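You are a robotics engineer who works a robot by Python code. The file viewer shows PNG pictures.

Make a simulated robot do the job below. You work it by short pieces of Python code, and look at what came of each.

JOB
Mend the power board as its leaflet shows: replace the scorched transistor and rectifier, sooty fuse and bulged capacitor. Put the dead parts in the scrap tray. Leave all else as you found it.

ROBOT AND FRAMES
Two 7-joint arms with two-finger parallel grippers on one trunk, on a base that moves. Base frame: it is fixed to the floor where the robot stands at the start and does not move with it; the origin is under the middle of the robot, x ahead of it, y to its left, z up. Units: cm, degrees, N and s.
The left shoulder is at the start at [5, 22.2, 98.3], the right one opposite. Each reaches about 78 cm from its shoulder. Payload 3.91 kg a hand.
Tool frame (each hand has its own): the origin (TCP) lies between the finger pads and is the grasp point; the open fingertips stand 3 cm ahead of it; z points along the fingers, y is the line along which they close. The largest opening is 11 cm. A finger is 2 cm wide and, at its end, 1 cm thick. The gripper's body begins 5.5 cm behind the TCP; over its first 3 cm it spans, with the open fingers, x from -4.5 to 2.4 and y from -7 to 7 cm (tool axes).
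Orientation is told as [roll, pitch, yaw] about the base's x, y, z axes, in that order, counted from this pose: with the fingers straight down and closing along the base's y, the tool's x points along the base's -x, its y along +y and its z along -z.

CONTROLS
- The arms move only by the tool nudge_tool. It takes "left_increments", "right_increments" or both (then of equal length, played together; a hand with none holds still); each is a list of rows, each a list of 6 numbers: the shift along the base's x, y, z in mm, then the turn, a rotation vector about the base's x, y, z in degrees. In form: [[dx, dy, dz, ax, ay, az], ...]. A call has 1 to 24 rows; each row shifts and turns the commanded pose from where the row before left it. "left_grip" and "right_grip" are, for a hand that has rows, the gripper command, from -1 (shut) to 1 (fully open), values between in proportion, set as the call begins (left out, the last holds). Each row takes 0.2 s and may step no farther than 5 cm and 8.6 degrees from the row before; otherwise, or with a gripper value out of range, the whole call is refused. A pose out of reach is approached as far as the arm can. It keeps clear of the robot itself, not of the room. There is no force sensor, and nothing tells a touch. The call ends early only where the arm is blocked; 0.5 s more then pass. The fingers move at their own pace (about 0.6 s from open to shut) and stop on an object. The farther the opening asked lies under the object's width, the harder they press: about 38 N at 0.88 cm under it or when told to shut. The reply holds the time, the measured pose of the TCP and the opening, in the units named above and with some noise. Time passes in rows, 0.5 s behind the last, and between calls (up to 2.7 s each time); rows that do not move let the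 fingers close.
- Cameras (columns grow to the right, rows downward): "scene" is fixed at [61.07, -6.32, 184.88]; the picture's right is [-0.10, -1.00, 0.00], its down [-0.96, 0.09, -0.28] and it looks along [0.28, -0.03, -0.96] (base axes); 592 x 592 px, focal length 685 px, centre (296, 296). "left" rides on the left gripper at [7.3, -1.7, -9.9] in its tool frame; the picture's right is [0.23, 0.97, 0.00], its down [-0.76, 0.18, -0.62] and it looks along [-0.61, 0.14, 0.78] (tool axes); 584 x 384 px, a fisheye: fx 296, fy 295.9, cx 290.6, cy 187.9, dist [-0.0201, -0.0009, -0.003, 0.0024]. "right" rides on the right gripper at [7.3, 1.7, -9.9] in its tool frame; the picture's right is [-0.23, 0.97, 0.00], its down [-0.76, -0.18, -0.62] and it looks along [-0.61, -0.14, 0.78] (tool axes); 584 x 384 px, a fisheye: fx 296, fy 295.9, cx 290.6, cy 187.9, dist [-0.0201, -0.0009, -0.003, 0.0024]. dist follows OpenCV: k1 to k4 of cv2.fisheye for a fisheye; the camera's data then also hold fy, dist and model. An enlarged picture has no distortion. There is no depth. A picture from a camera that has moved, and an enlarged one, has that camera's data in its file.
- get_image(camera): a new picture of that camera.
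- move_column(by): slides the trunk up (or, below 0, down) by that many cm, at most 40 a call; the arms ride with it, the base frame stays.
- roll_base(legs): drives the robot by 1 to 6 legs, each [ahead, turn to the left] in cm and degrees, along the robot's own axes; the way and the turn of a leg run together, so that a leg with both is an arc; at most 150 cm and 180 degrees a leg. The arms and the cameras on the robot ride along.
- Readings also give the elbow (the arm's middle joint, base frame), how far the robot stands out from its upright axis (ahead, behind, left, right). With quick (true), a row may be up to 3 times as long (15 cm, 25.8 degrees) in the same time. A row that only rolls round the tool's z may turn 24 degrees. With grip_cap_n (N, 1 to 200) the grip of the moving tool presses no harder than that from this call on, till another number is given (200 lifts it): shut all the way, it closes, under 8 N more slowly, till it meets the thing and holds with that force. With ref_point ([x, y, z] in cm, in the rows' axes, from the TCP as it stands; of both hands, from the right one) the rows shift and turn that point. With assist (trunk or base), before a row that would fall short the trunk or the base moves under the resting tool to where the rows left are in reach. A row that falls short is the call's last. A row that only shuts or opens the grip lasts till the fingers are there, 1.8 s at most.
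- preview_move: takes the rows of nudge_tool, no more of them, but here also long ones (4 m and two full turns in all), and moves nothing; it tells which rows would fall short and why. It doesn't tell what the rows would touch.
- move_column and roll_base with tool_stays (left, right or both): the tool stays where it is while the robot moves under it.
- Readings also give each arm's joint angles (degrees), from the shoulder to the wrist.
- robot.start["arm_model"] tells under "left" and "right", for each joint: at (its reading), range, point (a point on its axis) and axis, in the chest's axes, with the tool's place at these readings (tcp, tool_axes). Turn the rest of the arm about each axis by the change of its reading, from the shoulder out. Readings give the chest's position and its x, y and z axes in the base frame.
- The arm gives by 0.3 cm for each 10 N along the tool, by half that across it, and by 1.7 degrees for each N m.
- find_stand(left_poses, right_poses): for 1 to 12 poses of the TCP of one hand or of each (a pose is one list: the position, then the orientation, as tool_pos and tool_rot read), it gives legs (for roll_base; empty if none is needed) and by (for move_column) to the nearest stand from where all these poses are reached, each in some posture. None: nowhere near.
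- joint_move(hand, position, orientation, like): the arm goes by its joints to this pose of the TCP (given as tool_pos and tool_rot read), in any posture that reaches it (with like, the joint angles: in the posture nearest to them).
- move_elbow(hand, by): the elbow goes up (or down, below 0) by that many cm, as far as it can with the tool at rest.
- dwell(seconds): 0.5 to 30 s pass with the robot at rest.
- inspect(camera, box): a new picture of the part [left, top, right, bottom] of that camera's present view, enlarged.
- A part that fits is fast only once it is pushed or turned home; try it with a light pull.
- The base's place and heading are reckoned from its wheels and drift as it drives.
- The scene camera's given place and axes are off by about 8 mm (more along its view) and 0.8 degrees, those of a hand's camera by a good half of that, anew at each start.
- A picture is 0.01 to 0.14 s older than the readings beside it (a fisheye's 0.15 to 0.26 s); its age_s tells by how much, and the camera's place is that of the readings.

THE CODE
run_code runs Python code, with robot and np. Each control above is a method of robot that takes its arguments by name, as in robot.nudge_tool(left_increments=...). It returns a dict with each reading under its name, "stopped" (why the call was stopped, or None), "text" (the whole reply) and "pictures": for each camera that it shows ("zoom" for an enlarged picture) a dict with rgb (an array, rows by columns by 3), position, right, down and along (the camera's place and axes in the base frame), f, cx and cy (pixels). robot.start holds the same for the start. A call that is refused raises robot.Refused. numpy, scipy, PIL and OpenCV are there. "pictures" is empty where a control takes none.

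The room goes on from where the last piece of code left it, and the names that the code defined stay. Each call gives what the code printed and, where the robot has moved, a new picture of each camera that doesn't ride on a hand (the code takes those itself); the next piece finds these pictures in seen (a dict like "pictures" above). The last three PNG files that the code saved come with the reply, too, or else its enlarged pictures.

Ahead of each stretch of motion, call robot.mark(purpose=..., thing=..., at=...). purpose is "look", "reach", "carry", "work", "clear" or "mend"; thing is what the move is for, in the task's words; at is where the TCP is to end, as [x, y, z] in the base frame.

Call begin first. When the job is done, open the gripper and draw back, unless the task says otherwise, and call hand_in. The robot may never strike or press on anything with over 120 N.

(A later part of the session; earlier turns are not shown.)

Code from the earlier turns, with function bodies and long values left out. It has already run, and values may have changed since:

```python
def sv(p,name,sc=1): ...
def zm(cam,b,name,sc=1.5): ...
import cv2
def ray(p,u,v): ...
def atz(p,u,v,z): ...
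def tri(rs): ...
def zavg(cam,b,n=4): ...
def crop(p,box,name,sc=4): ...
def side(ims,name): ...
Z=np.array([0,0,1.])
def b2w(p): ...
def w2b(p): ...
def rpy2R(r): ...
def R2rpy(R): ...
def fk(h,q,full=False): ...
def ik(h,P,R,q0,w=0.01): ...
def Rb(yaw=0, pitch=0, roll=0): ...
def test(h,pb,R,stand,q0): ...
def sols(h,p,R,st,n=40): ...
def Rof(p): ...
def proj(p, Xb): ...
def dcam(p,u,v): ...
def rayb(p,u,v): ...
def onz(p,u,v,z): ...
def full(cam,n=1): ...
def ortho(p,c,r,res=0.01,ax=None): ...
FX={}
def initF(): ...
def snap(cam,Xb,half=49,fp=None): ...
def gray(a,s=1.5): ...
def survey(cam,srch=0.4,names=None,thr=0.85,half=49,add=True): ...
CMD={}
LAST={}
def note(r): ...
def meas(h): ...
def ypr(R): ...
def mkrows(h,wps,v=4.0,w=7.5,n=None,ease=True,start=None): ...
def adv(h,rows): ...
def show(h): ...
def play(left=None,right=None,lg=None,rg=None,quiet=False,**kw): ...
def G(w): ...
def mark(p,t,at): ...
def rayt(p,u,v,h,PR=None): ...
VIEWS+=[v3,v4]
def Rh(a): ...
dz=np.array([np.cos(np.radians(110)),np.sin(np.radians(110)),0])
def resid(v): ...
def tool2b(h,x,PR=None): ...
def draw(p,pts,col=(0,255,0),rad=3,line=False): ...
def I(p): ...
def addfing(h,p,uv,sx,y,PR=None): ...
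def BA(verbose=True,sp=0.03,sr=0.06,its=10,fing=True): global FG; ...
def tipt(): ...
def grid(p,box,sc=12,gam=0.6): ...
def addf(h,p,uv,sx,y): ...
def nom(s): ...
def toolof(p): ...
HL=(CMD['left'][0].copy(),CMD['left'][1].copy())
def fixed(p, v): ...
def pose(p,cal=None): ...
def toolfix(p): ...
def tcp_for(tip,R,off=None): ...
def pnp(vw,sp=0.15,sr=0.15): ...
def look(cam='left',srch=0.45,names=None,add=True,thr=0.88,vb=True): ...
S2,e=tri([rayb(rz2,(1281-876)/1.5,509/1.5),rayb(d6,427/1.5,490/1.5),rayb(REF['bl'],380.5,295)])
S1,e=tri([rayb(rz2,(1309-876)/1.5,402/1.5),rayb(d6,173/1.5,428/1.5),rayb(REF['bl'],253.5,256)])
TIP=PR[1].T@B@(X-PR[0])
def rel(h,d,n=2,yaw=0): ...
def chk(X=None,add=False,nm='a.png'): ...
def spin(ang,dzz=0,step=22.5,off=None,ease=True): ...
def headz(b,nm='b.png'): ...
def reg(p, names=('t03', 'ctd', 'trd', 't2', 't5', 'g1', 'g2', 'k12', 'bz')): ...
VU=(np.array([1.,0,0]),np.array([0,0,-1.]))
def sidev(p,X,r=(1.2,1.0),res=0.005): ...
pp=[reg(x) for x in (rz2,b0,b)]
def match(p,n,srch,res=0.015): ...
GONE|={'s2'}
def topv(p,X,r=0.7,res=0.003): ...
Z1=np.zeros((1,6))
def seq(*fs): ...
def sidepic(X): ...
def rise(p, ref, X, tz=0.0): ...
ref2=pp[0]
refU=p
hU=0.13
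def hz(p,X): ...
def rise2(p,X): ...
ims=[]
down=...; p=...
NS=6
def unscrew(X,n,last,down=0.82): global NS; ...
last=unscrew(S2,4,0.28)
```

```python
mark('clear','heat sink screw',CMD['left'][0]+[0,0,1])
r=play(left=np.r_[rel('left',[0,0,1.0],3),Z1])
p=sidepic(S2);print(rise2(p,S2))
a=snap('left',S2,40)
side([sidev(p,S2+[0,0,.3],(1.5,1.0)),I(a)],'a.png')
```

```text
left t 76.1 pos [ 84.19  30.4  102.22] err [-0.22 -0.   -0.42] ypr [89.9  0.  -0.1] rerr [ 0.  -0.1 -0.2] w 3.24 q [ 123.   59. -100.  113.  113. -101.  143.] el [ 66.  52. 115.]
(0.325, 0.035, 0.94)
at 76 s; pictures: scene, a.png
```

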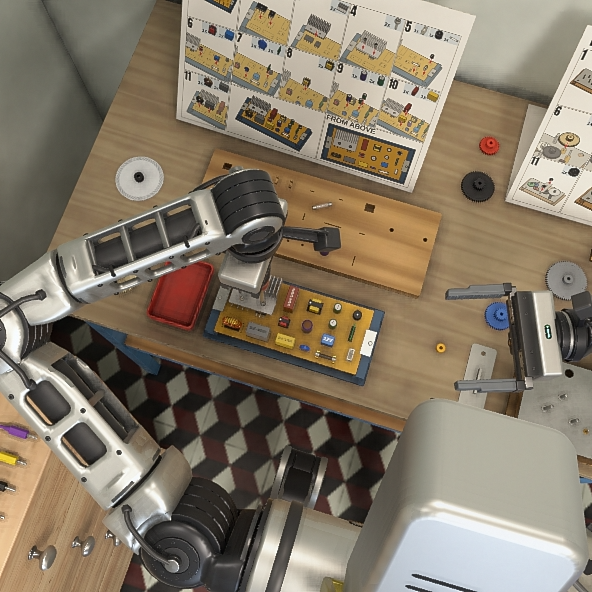

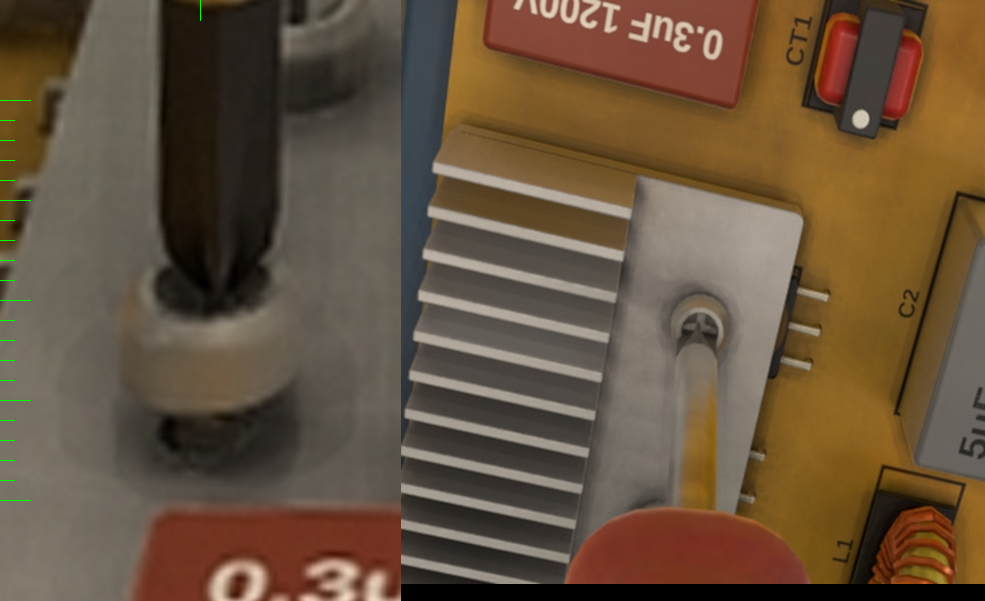

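```python
mark('reach','heat sink screw',tcp_for(S1,Rb(180)))
def f2():
    x=spin(-270,0,step=23.9);n=len(x);s=np.diff(np.r_[0,(1-np.cos(np.pi*np.clip(np.arange(1,n+1)/(n-3),0,1)))/2])
    x[:,:3]+=s[:,None]*b2w([S1[0]-S2[0],S1[1]-S2[1],0])*10;x[-4:,2]-=7.0/4;return x
r=play(left=seq(lambda:rel('left',[0,0,0.7],2),f2,lambda:Z1))
vw,a,b,tp=chk(S1,add=True)
p=sidepic(S2);print(rise2(p,S2))
side([sidev(p,S2+[0,0,.3],(1.5,1.0)),sidev(p,S1+[0,0,.3],(1.5,1.0)),topv(a,S1),topv(a,S2+[0,0,.3])],'b.png')
```

```text
Traceback (most recent call last):
  File "code50", line 5, in <module>
    r=play(left=seq(lambda:rel('left',[0,0,0.7],2),f2,lambda:Z1))
  File "code19", line 73, in play
    r=robot.nudge_tool(**a,**kw);note(r)
Refused: row 5 steps farther than a row can; nothing moved
at 76 s; pictures: scene
```

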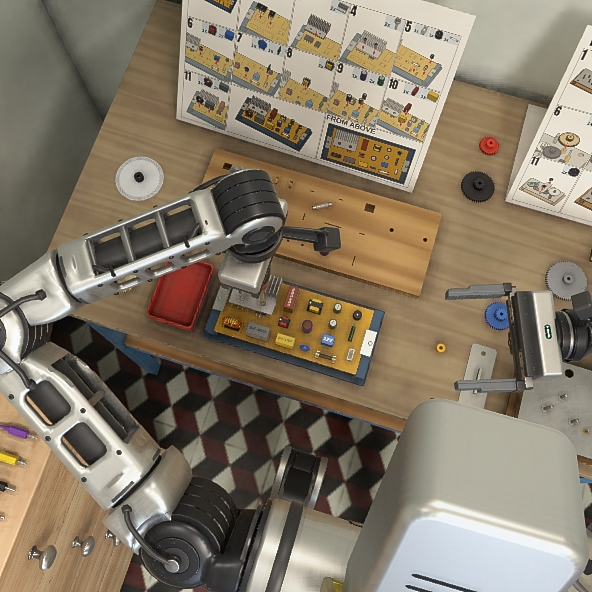

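```python
def f2():
    x=spin(-270+16,0,step=23.9);x[:,2]-=6.0/len(x);return x
dv=np.array([S1[0]-S2[0],S1[1]-S2[1],0])
def f1():
    x=spin(-16,0,step=8,ease=False);x[:,:3]+=b2w(dv)*10/len(x);return x
r=play(left=seq(lambda:rel('left',[0,0,0.7],2),f1,f2,lambda:Z1))
vw,a,b,tp=chk(S1,add=True)
p=sidepic(S2);print(rise2(p,S2))
side([sidev(p,S2+[0,0,.3],(1.5,1.0)),sidev(p,S1+[0,0,.3],(1.5,1.0)),topv(a,S1),topv(a,S2+[0,0,.3])],'b.png')
```

```text
left t 79.9 pos [ 83.97  33.84 102.52] err [-0.3  -0.08 -0.22] ypr [180.   -0.1  -0.2] rerr [ 0.2  0.1 -0.1] w 3.24 q [ 109.   64.  -82.  111.  107. -110. -130.] el [ 65.  53. 111.]
left n 10 maxres ('t5', 0.131) N [-0.01 -0.02 -0.04  0.11 -0.02 -0.05] tool [ 84.11   33.943 102.287] [-179.84   -0.09   -0.17] vs cmd [-0.162  0.024 -0.454]
tip [84.096 33.867 84.488] rel [-0.034  0.165  0.627]
(0.335, 0.04, 0.95)
at 80 s; pictures: scene, a.png, b.png
```

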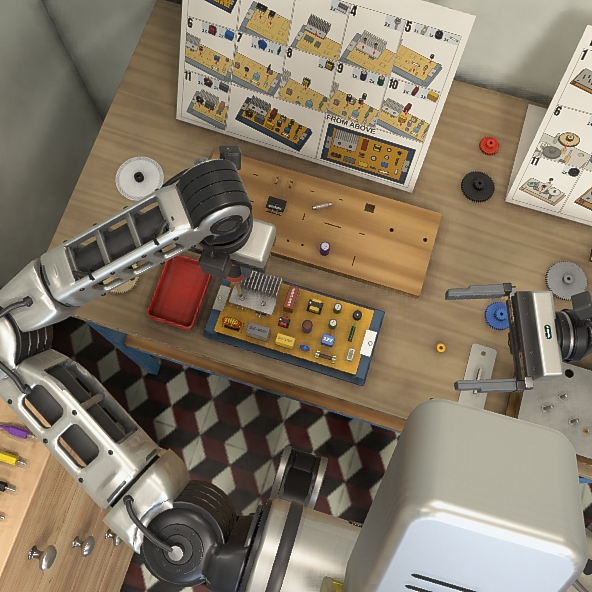

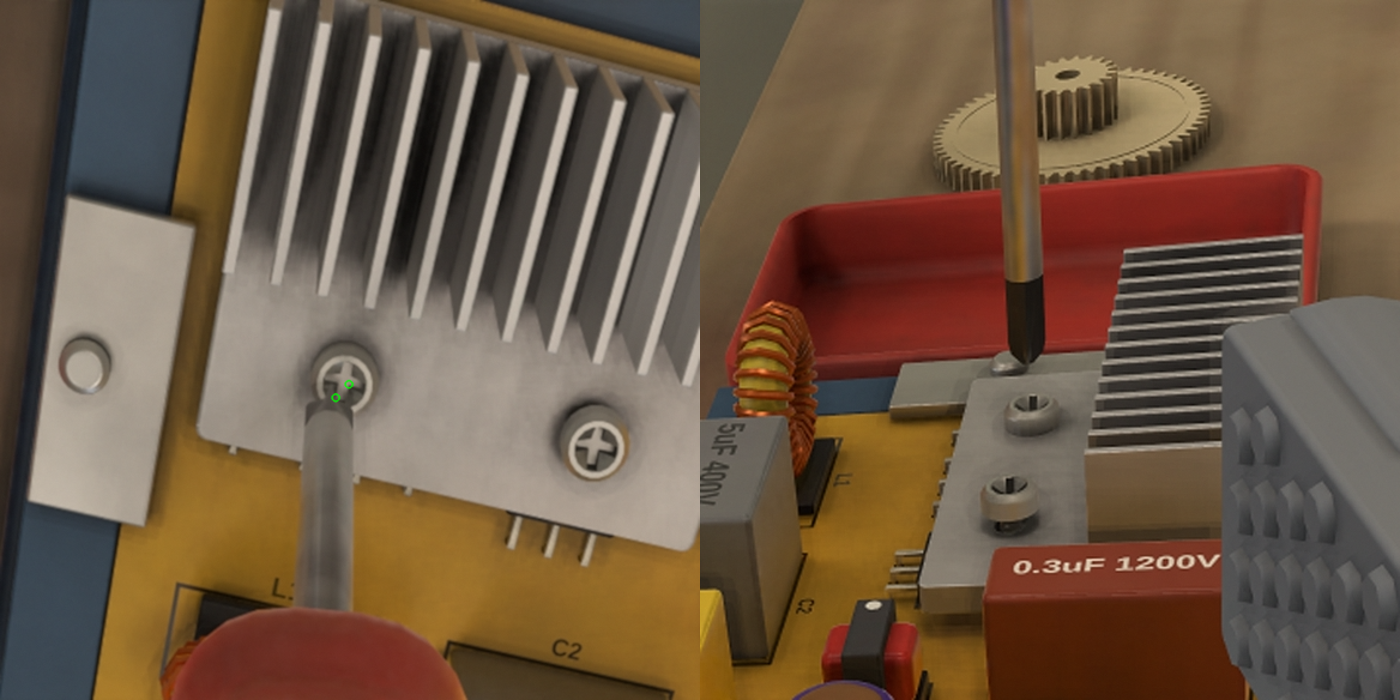

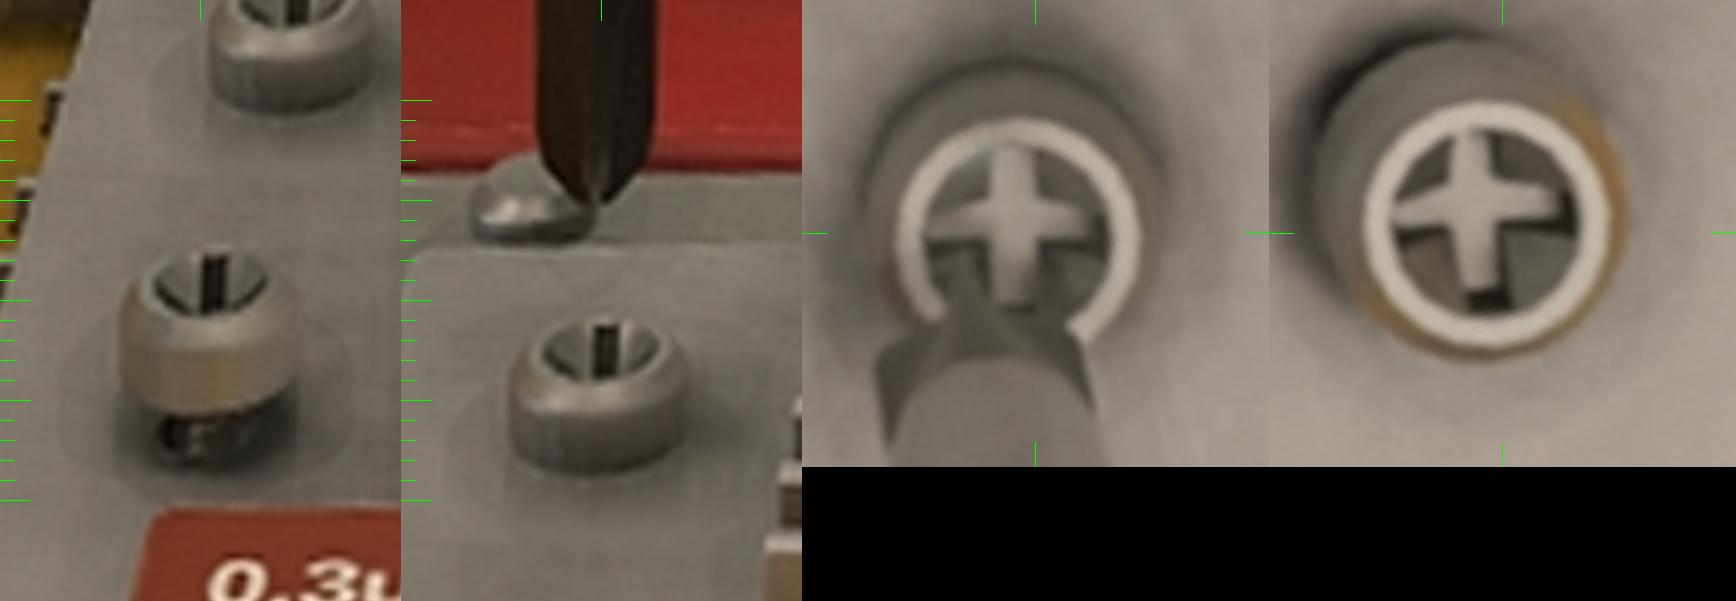

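```python
BA(sp=0.07,sr=0.07);print([ (n,FX[n]) for n in ('t5','s1','f15')]);print(LAST['chest position'],w2b(LAST['chest position']))
a=fixed(a,vw);PR=toolfix(a);tp=tool2b('left',TIP,PR);print('tip',tp)
aa=dict(a);aa['N']=VIEWS[-1]['N']
S1=FX['s1'].copy();print(S1, resid(vw))
p=sidepic(S1)
side([sidev(draw(p,[tp,S1],rad=1),S1+[0,0,.3],(1.5,1.0)),topv(draw(a,[tp],rad=1),S1)],'b.png')
```

```text
scene [ 0.245 -0.73  -0.194 -0.498  0.348 -0.564] +- [0.13 0.12 0.16 0.06 0.07 0.05]
left [ 0.232  0.224 -0.705  0.411  0.031  0.08 ] +- [0.02 0.03 0.05 0.05 0.06 0.05]
right [-0.084 -0.088 -0.484 -0.002  0.397  0.174] +- [0.02 0.03 0.05 0.06 0.06 0.06]
FG [0.963 0.119 3.013] rms [0.004 0.006 0.008 0.008 0.006 0.014 0.004 0.047 0.004] rmsN [0.072 0.073 0.069 0.057 0.025 0.062] rack [95.855 30.128 81.682] +- [0.038 0.039 0.067]
[('t5', array([79.734, 29.615, 85.261])), ('s1', array([84.073, 33.729, 83.927])), ('f15', array([80.271, 18.819, 82.3  ]))]
[45.22, -13.83, 106.21] [ 47.029   4.938 106.21 ]
tip [84.076 33.857 84.488]
[84.073 33.729 83.927] {'t5': 0.006, 't2': 0.003, 't03': 0.003, 'ctd': 0.001, 'trd': 0.006, 'g1': 0.004, 'g2': 0.006, 'bz': 0.001, 'k12': 0.003, 'rj': 0.006}
at 80 s; pictures: b.png
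```

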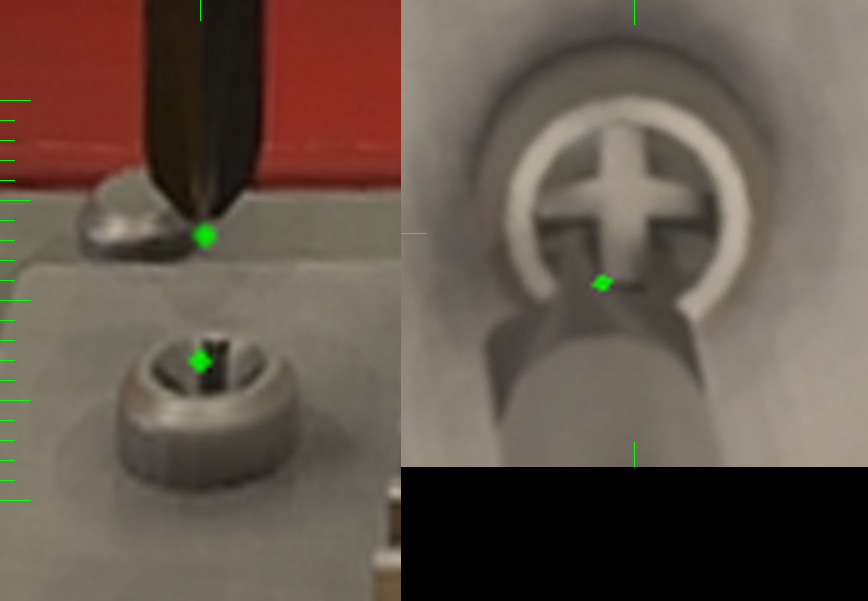

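```python
VIEWS.pop(7)
S1=np.array([84.12,33.745,83.89]);GONE|={'s1'}
print('base',rise2(p,S1),rise2(pp[0],S2))
mark('work','heat sink screw',tcp_for(S1-[0,0,.27],Rb(180)))
r=play(left=np.r_[rel('left',[0.06,-0.12,-0.4],1),rel('left',[0,0,-0.65],2),Z1,Z1])
vw,a,b,tp=chk(S1)
```

```text
base (0.005, -0.065, 0.63) (0.02, 0.0, 0.78)
left t 81.1 pos [ 84.02  33.71 101.63] err [-0.31 -0.09 -0.06] ypr [-179.7    0.1   -0.3] rerr [ 0.3 -0.1  0.2] w 3.24 q [ 108.   65.  -82.  112.  106. -109. -129.] el [ 65.  53. 111.]
left n 9 maxres ('g2', 0.008) N [-0.02  0.03 -0.06 -0.02  0.    0.02] tool [ 84.098  33.683 101.415] [-179.86    0.06   -0.37] vs cmd [-0.234 -0.117 -0.277]
tip [84.128 33.668 83.615] rel [ 0.008 -0.077 -0.275]
at 81 s; pictures: scene, a.png
```

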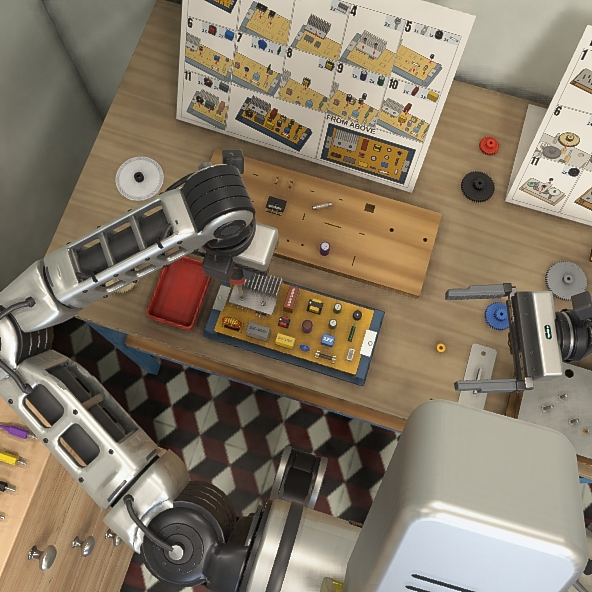

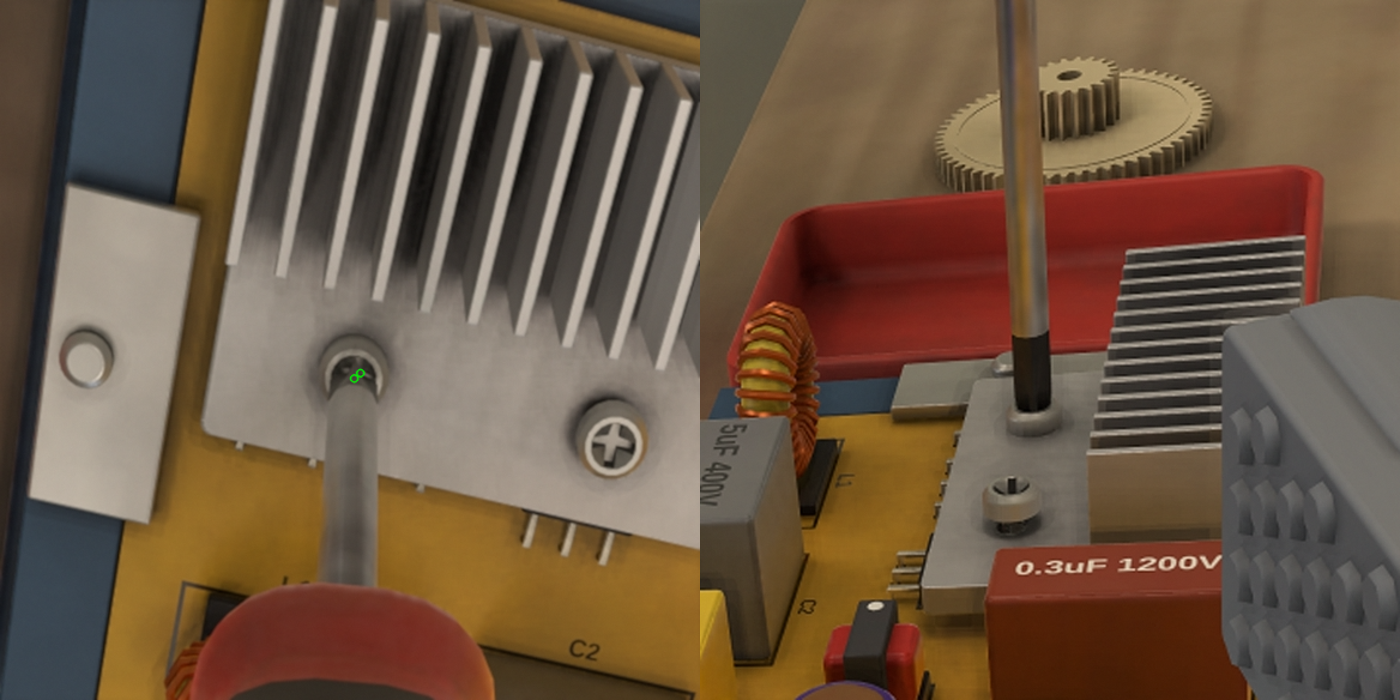

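```python
TIP=np.array([0.012,0.07,17.76]);NS=1
r=play(left=spin(270,0.03))
p=sidepic(S1);h=rise2(p,S1);print(h);i0=sidev(p,S1+[0,0,.3])
r=play(left=seq(lambda:rel('left',[0,0,0.82],1),lambda:spin(-270,0,step=23.9),lambda:Z1))
p=sidepic(S1);h=rise2(p,S1);print(h)
vw,a,b,tp=chk(S1)
side([i0,sidev(p,S1+[0,0,.3]),topv(a,S1)],'b.png')
```

```text
left t 84.1 pos [ 84.22  33.72 101.58] err [-0.19 -0.02 -0.14] ypr [90.1 -0.5  0. ] rerr [ 0.5  0.  -0. ] w 3.24 q [ 121.   64.  -99.  112.  110. -103.  139.] el [ 64.  53. 114.]
(0.005, -0.055, 0.64)
left t 87.3 pos [ 84.07  33.92 102.21] err [-0.26  0.13 -0.33] ypr [179.9  -0.1  -0.1] rerr [ 0.1  0.1 -0.2] w 3.24 q [ 106.   64.  -79.  112.  106. -110. -130.] el [ 65.  53. 111.]
(0.03, -0.055, 0.71)
left n 9 maxres ('t03', 0.008) N [-0.02  0.01  0.06 -0.02  0.46 -0.38] tool [ 84.208  33.816 102.128] [-179.49   -0.15    0.08] vs cmd [-0.124  0.016 -0.414]
tip [84.175 33.719 84.368] rel [ 0.055 -0.026  0.478]
at 87 s; pictures: scene, a.png, b.png
```

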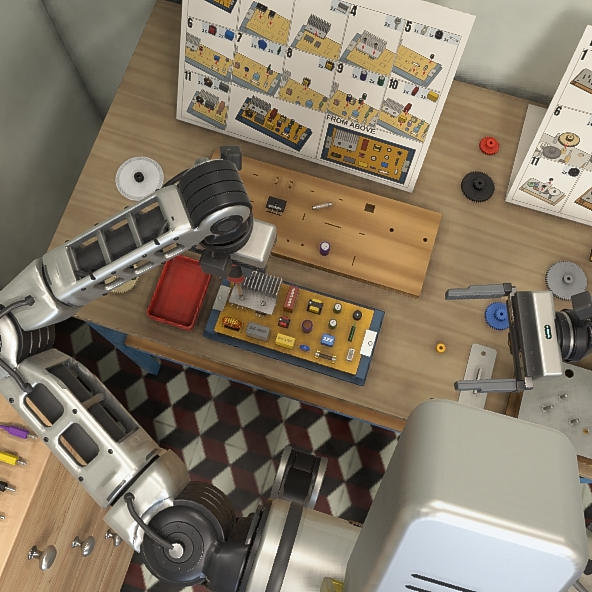

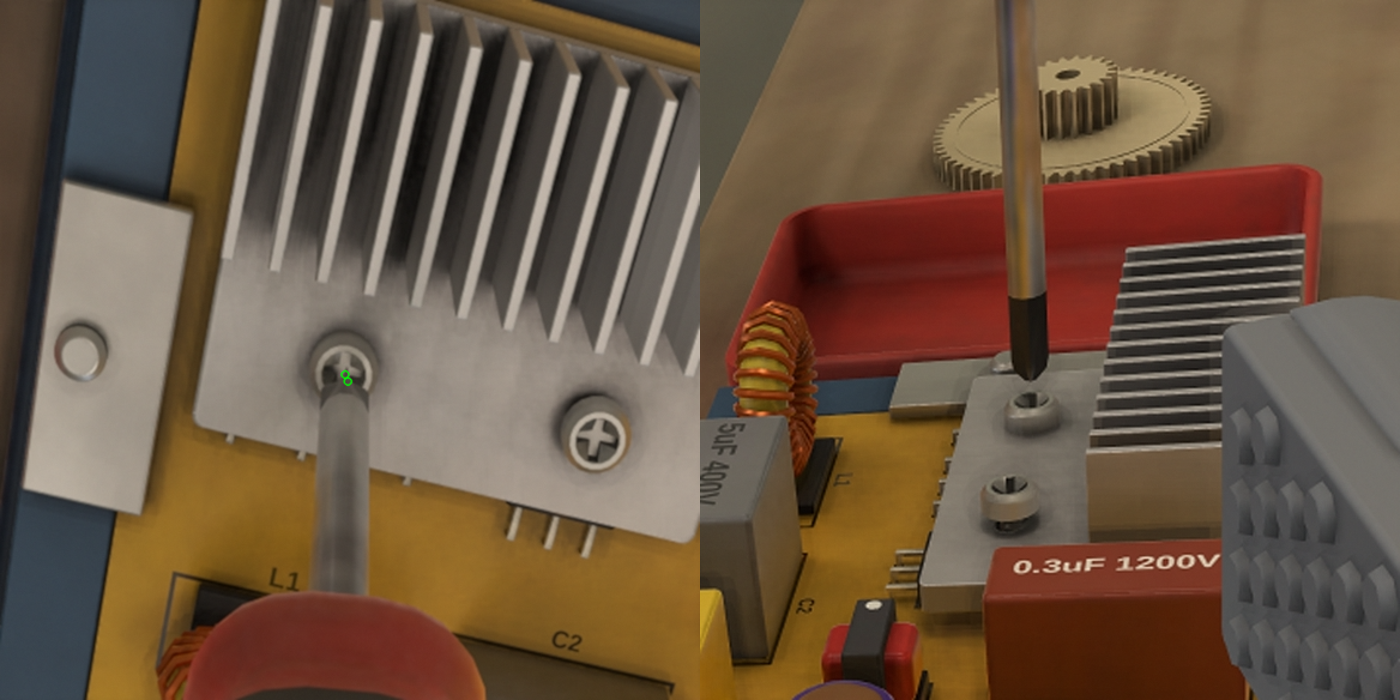

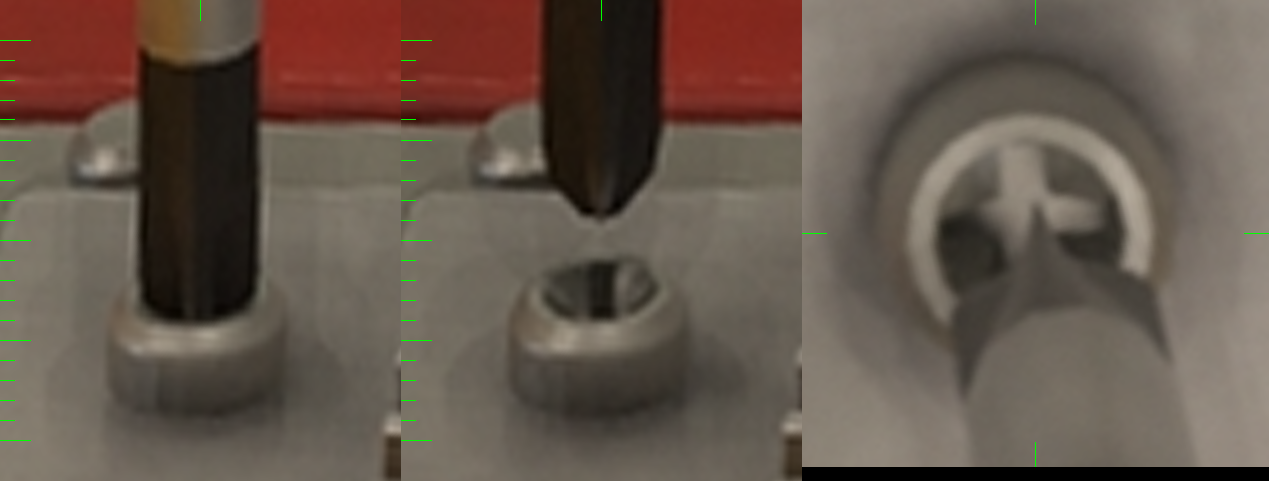

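```python
def unscrew(X,n,last,down=0.82):
    global NS
    ims=[]
    for i in range(n):
        r=play(left=seq(lambda:rel('left',[0,0,-down],2),lambda:Z1,lambda:spin(270,0.052)),quiet=True);NS+=1
        if r['stopped']: break
        p=sidepic(X);h=rise2(p,X);print(NS,'turned',h);ims.append(sidev(p,X+[0,0,.3]))
        if h[0]-last<0.02 or h[2]<0.55: print('no rise');break
        last=h[0]
        r=play(left=seq(lambda:rel('left',[0,0,0.82],1),lambda:spin(-270,0,step=23.9),lambda:Z1),quiet=True);down=0.82
        if r['stopped']: break
        p=sidepic(X);h=rise2(p,X);print('lifted',h);ims.append(sidev(p,X+[0,0,.3]))
        if abs(h[0]-last)>0.06 or h[2]<0.55: print('changed');break
    side(ims[-4:],'a.png');show('left');return last
last=unscrew(S1,5,0.015,0.92)
```

```text
2 turned (0.05, -0.045, 0.81)
lifted (0.06, -0.045, 0.83)
3 turned (0.095, -0.04, 0.88)
lifted (0.105, -0.035, 0.89)
4 turned (0.15, -0.045, 0.9)
lifted (0.15, -0.04, 0.9)
5 turned (0.205, -0.045, 0.9)
lifted (0.205, -0.04, 0.91)
6 turned (0.245, -0.055, 0.91)
lifted (0.255, -0.045, 0.92)
left t 121.2 pos [ 84.14  33.89 102.08] err [-0.2   0.09 -0.62] ypr [180.   0.   0.] rerr [-0.  -0.  -0.1] w 3.23 q [ 103.   64.  -75.  112.  106. -112. -129.] el [ 66.  53. 110.]
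at 121 s; pictures: scene, a.png
```

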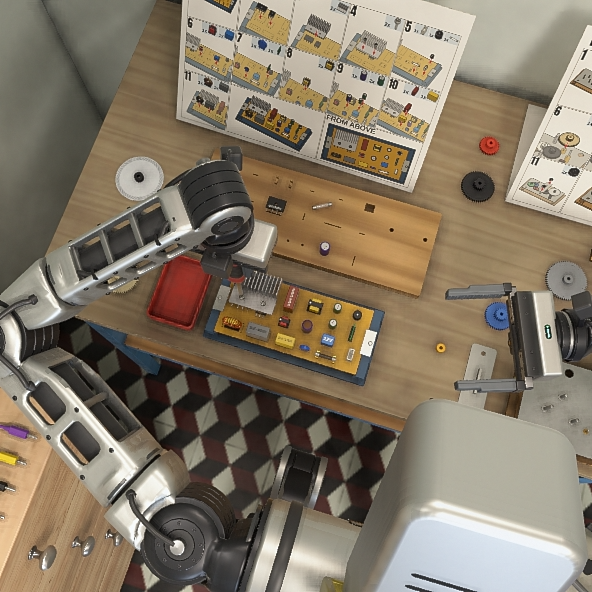

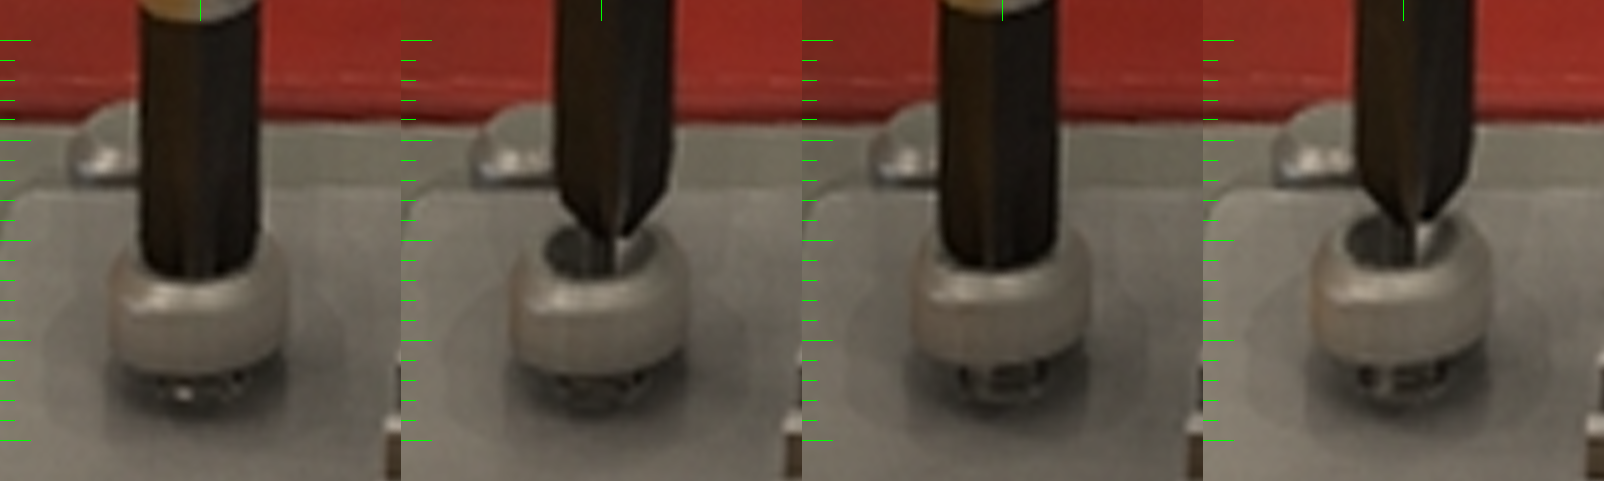

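```python
r=play(left=seq(lambda:rel('left',[0,0,-0.75],2),lambda:Z1,lambda:spin(270,0.03)))
p=sidepic(S1);h=rise2(p,S1);print('turned',h);i0=sidev(p,S1+[0,0,.3])
vw,a,b,tp=chk(S1)
i0.save('b.png')
```

```text
left t 124.8 pos [ 84.11  33.64 101.7 ] err [-0.3  -0.1  -0.28] ypr [89.9 -0.1  0.1] rerr [ 0.1  0.1 -0.2] w 3.23 q [ 114.   65.  -90.  112.  108. -106.  139.] el [ 65.  53. 112.]
turned (0.27, -0.025, 0.9)
left n 8 maxres ('h1', 0.008) N [ 0.21 -0.05 -0.07 -0.02 -0.44  0.88] tool [ 84.21   33.634 101.735] [88.96 -0.11  0.22] vs cmd [-0.204 -0.107 -0.247]
tip [84.072 33.659 83.975] rel [-0.048 -0.086  0.085]
at 125 s; pictures: scene, a.png, b.png
```

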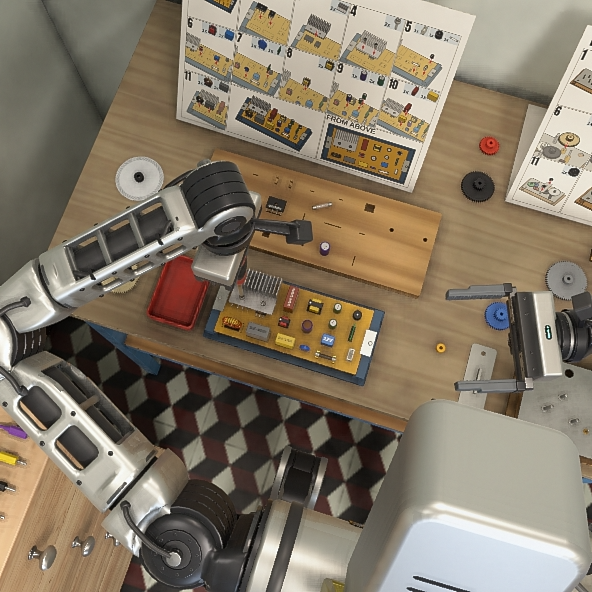

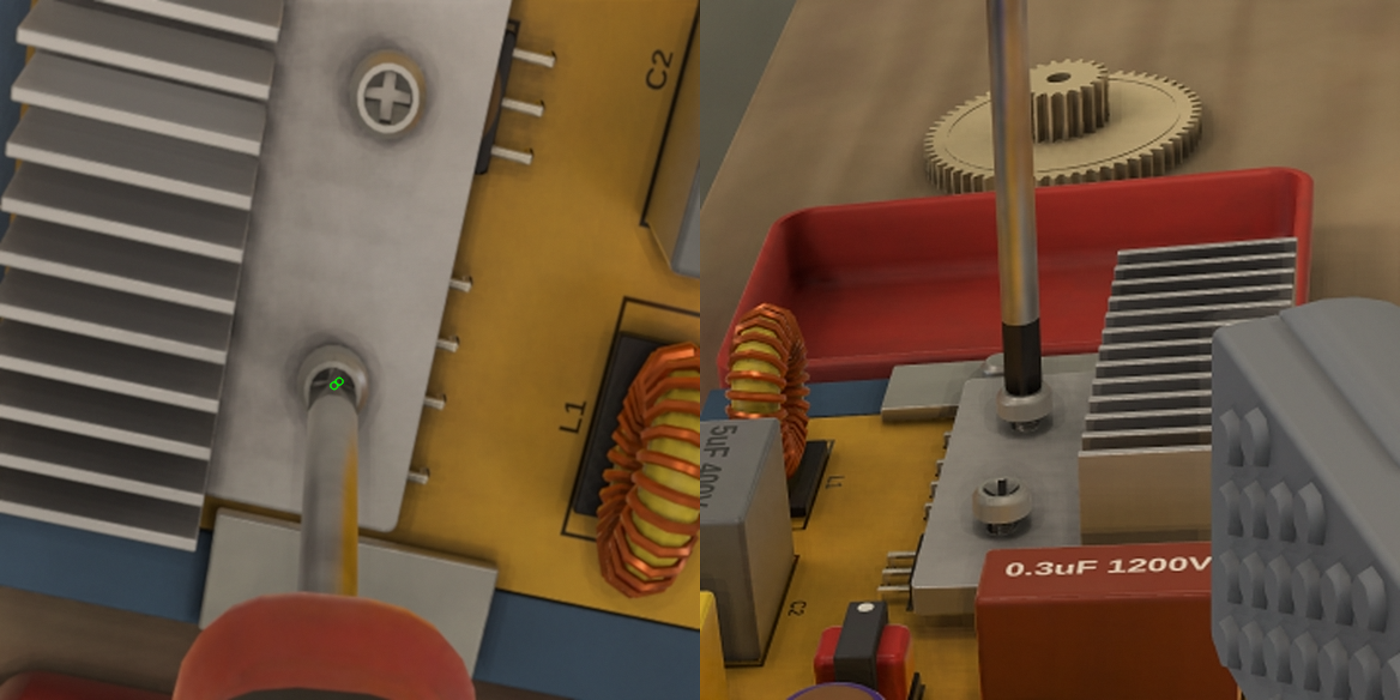

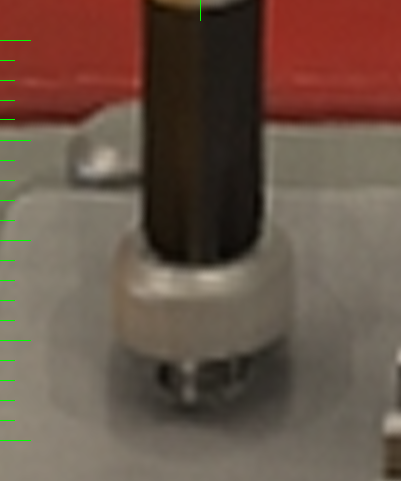

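```python
P0=CMD['left'][0]
lr=mkrows('left',[(P0+[0,0,2.2],None),((83.8,28,105.5),Rb(50)),((82.3,12,105),Rb(-50)),(HL[0]+4.5*dz+[0,0,.3],HL[1])],v=3,w=8.0,n=24)
pv=robot.preview_move(left_increments=lr.tolist())['text'];print(len(lr),pv)
if 'every row' in pv:
    mark('carry','screwdriver',HL[0])
    r=play(left=lr,right=Z1,rg=G(6.0))
    vw=look(add=False)
    sv(full('right'),'a.png',1.5)
```

```text
24 every row is in reach
left t 130.2 pos [ 82.31   7.1  103.51] err [-0.21  0.12 -0.79] ypr [-70.1  -0.9   0. ] rerr [-0.1 -0.  -0.1] w 3.23 q [ 107.   19.  -77.  103.  110. -103.   18.] el [ 79.  35. 115.]
right t 130.2 pos [84.61  1.06 98.11] err [-0.11  0.04  0.11] ypr [-159.7   89.9  -89.5] rerr [-0.   0.1 -0.2] w 6.02 q [  87.   50. -102.  103.    4.   56. -106.] el [ 73. -39. 105.]
left n 10 maxres ('rj', 0.022) N [ 0.14 -0.    0.04  0.03 -0.06  0.1 ] tool [ 82.313   7.097 103.425] [-70.16  -0.88   0.02] vs cmd [-0.203  0.125 -0.875]
at 130 s; pictures: scene, a.png
```

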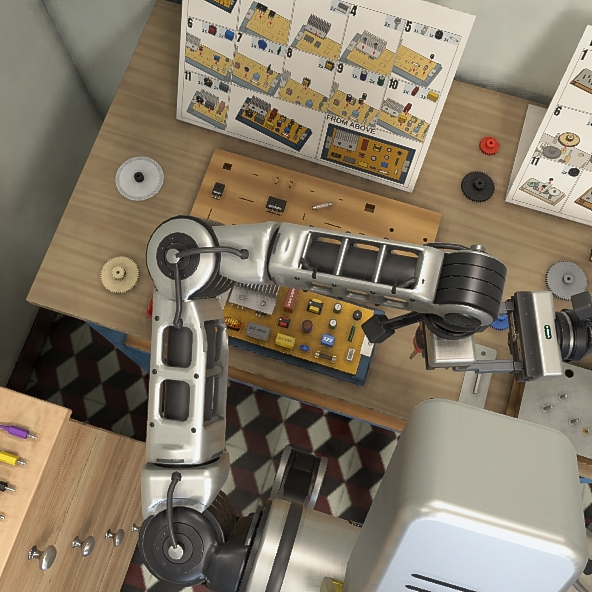

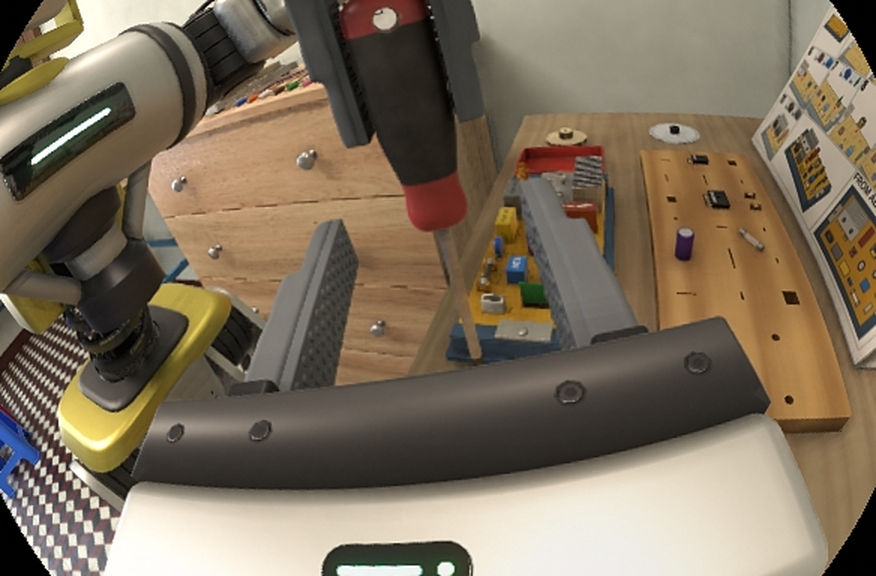

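```python
CMD['left']=(CMD['left'][0]+[-0.08,0.05,-0.83],CMD['left'][1])
_play=play
def quant(x):
    if x is None: return None
    x=np.array(x,float).reshape(-1,6).copy();c=np.round(np.cumsum(x,0),1);return np.round(np.diff(np.r_[np.zeros((1,6)),c],axis=0),1)
def play(left=None,right=None,**kw): return _play(quant(left),quant(right),**kw)
r=play(left=np.r_[mkrows('left',[(HL[0],HL[1])],v=2),Z1])
R12=full('right');sv(R12,'a.png',1.5)
```

```text
left t 131.5 pos [ 83.96   2.68 104.13] err [-0.1  -0.07  0.13] ypr [-70.   -0.9   0. ] rerr [-0.1 -0.   0. ] w 3.23 q [ 108.   10.  -79.   92.  109. -102.   16.] el [ 80.  31. 116.]
at 132 s; pictures: scene, a.png
```

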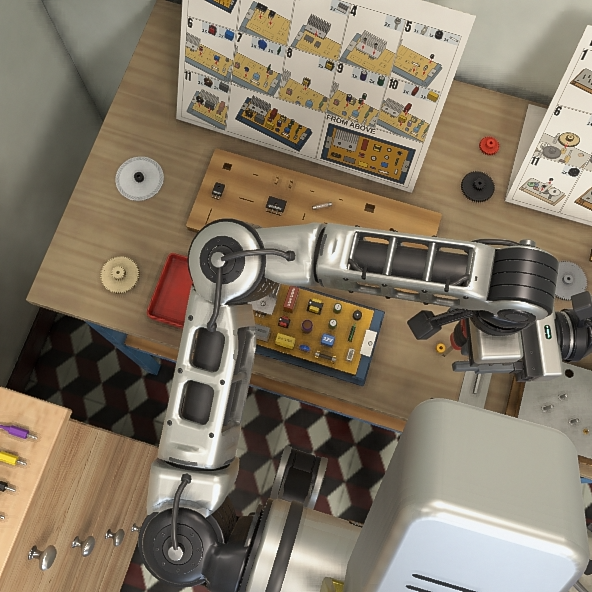

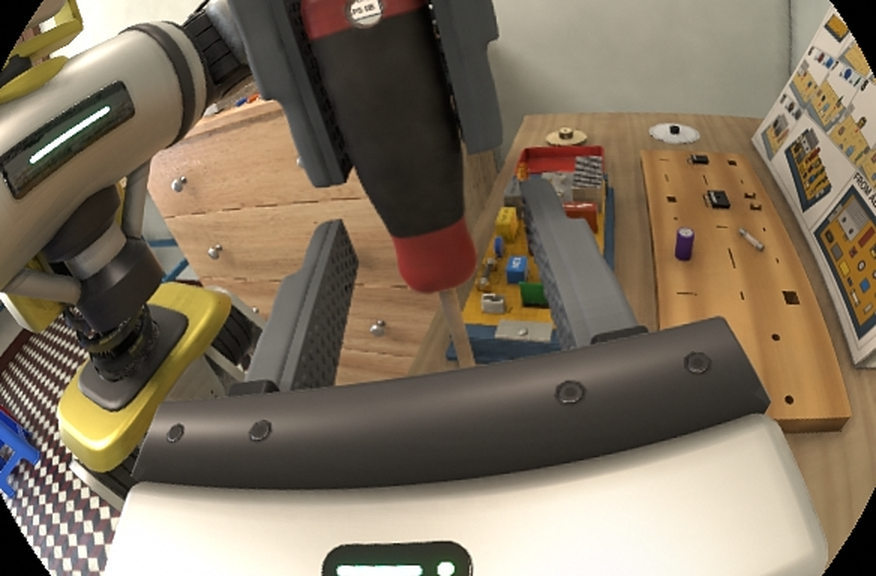

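```python
mark('reach','screwdriver',CMD['right'][0])
r=play(right=Z1,rg=-1)
mark('clear','screwdriver',HL[0]+6*dz)
r=play(left=Z1,lg=G(5.5))
mark('reach','heat sink screw',(84.15,30.3,86.65))
lr=mkrows('left',[(HL[0]+4*dz,HL[1]),((82,14,101),Rb(-50)),((84.2,28.5,92),Rb(-5)),((84.25,30.3,89.3),Rb(0.3))],v=3.5,w=8)
r=play(left=lr[:3],quiet=True)
r=play(left=np.r_[lr[3:],Z1],lg=G(1.9))
vw=look()
a=fixed(snap('left',S2+[0,1.5,0],60),vw)
sv(vw['p'],'a.png',1.5);sv(a,'b.png',1.5);sv(full('right'),'c.png',1.2)
```

```text
right t 132.5 pos [84.76  0.99 97.98] err [ 0.04 -0.04 -0.02] ypr [-160.9   89.9  -90.6] rerr [-0.   0.1 -0.3] w 2.59 q [  87.   50. -102.  103.    4.   56. -106.] el [ 73. -39. 105.]
left t 133.1 pos [ 83.95   2.71 104.13] err [-0.11 -0.04  0.13] ypr [-70.   -0.9   0.1] rerr [-0.1 -0.1  0. ] w 5.52 q [ 108.   10.  -79.   92.  109. -102.   16.] el [ 80.  31. 116.]
left t 136.9 pos [84.07 30.05 89.37] err [-0.17 -0.25  0.07] ypr [ 0.4 -0.1  0. ] rerr [ 0.  -0.1  0.1] w 1.92 q [ 99.  63. -97. 121.  94. -89.  57.] el [ 67.  53. 109.]
left n 8 maxres ('t03', 0.007) N [ 0.21  0.   -0.01  0.35 -0.15  0.05] tool [83.954 30.084 89.311] [ 0.27  0.06 -0.23] vs cmd [-0.291 -0.215  0.011]
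at 137 s; pictures: scene, a.png, b.png, c.png
```

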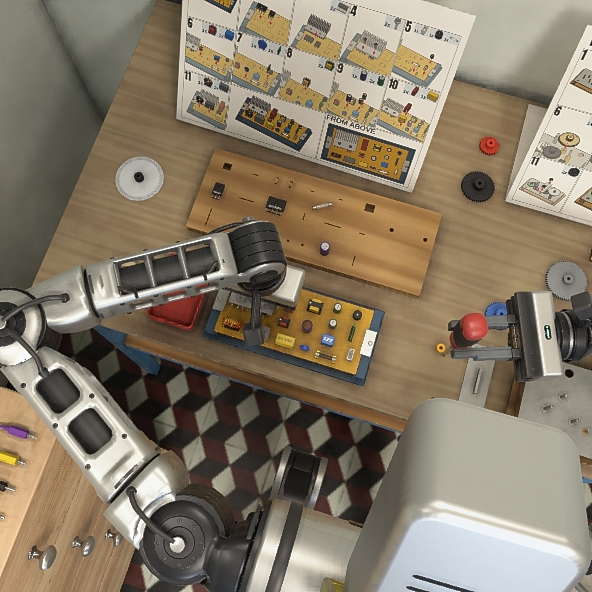

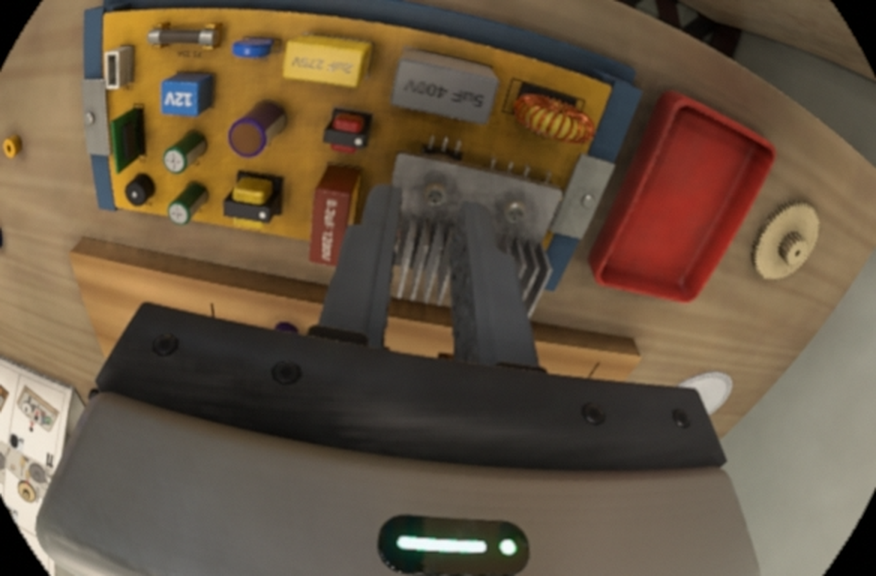

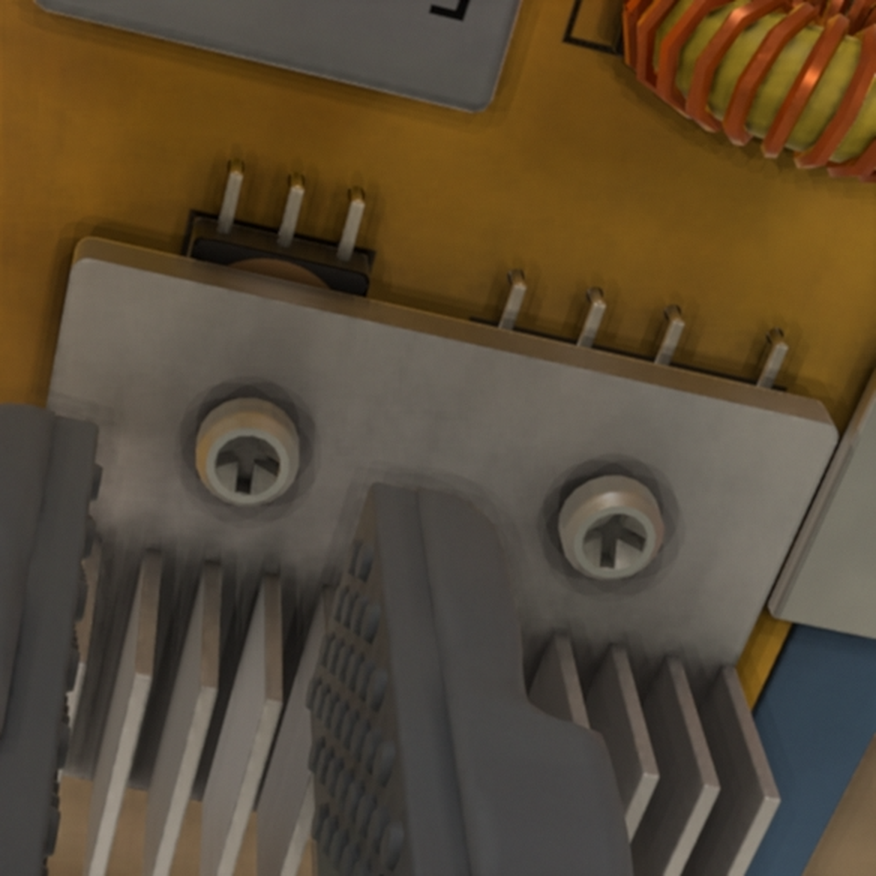

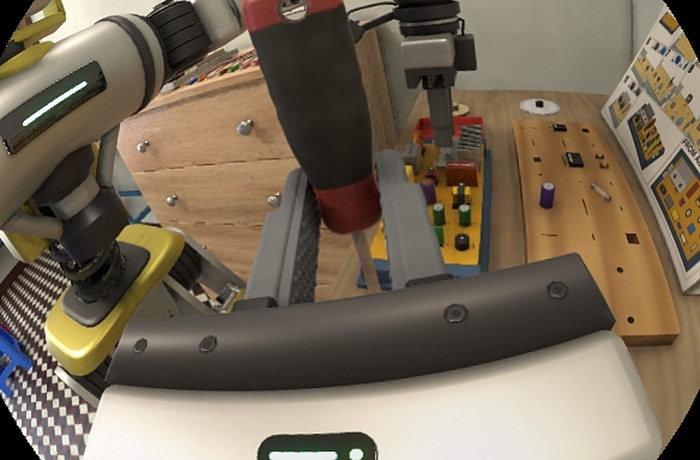

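```python
addf('left',a,(97/1.5,424/1.5),1,-0.96);addf('left',a,(373/1.5,484/1.5),1,0.96)
BA(sp=0.07,sr=0.07)
a=fixed(a,vw);PR=toolfix(a);print(PR[0],ypr(PR[1]))
b=reg(snap('right',[85,27,85],49))
cs=tool2b('left',[[sx*.96,sy*(0.96+t),3] for sx in(1,-1) for sy in (-1,) for t in (0.1,1.0)],PR)
print(b['nobs'])
side([I(draw(b,cs,rad=2)).resize((1000,1000)),sidev(b,np.array([84,28.2,86.3]),(1.5,1.5))],'a.png')
print('screw2',tri([rayb(a,246/1.5,467/1.5)]+[(np.array([84.15,30.3,0]),Z)]),'screw1',tri([rayb(a,610/1.5,545/1.5)]+[(np.array([84.12,33.75,0]),Z)]))
```

```text
scene [ 0.228 -0.702 -0.07  -0.491  0.374 -0.574] +- [0.12 0.12 0.15 0.06 0.07 0.05]
left [ 0.239  0.228 -0.692  0.44  -0.003  0.067] +- [0.02 0.03 0.05 0.05 0.06 0.05]
right [-0.081 -0.092 -0.469 -0.006  0.388  0.168] +- [0.02 0.03 0.05 0.06 0.06 0.06]
FG [0.962 0.116 3.015] rms [0.004 0.006 0.008 0.009 0.005 0.015 0.004 0.004 0.007] rmsN [0.076 0.071 0.073 0.067 0.034 0.061] rack [95.83  30.087 81.711] +- [0.037 0.037 0.062]
[83.928 30.035 89.34 ] [ 0.319 -0.173 -0.075]
6
screw2 (array([84.149, 30.302, 84.314]), [0.002400527148491115, 0.0024005271484898393]) screw1 (array([84.147, 33.709, 84.253]), [0.048930388111740726, 0.04893038811173656])
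at 137 s; pictures: a.png
```

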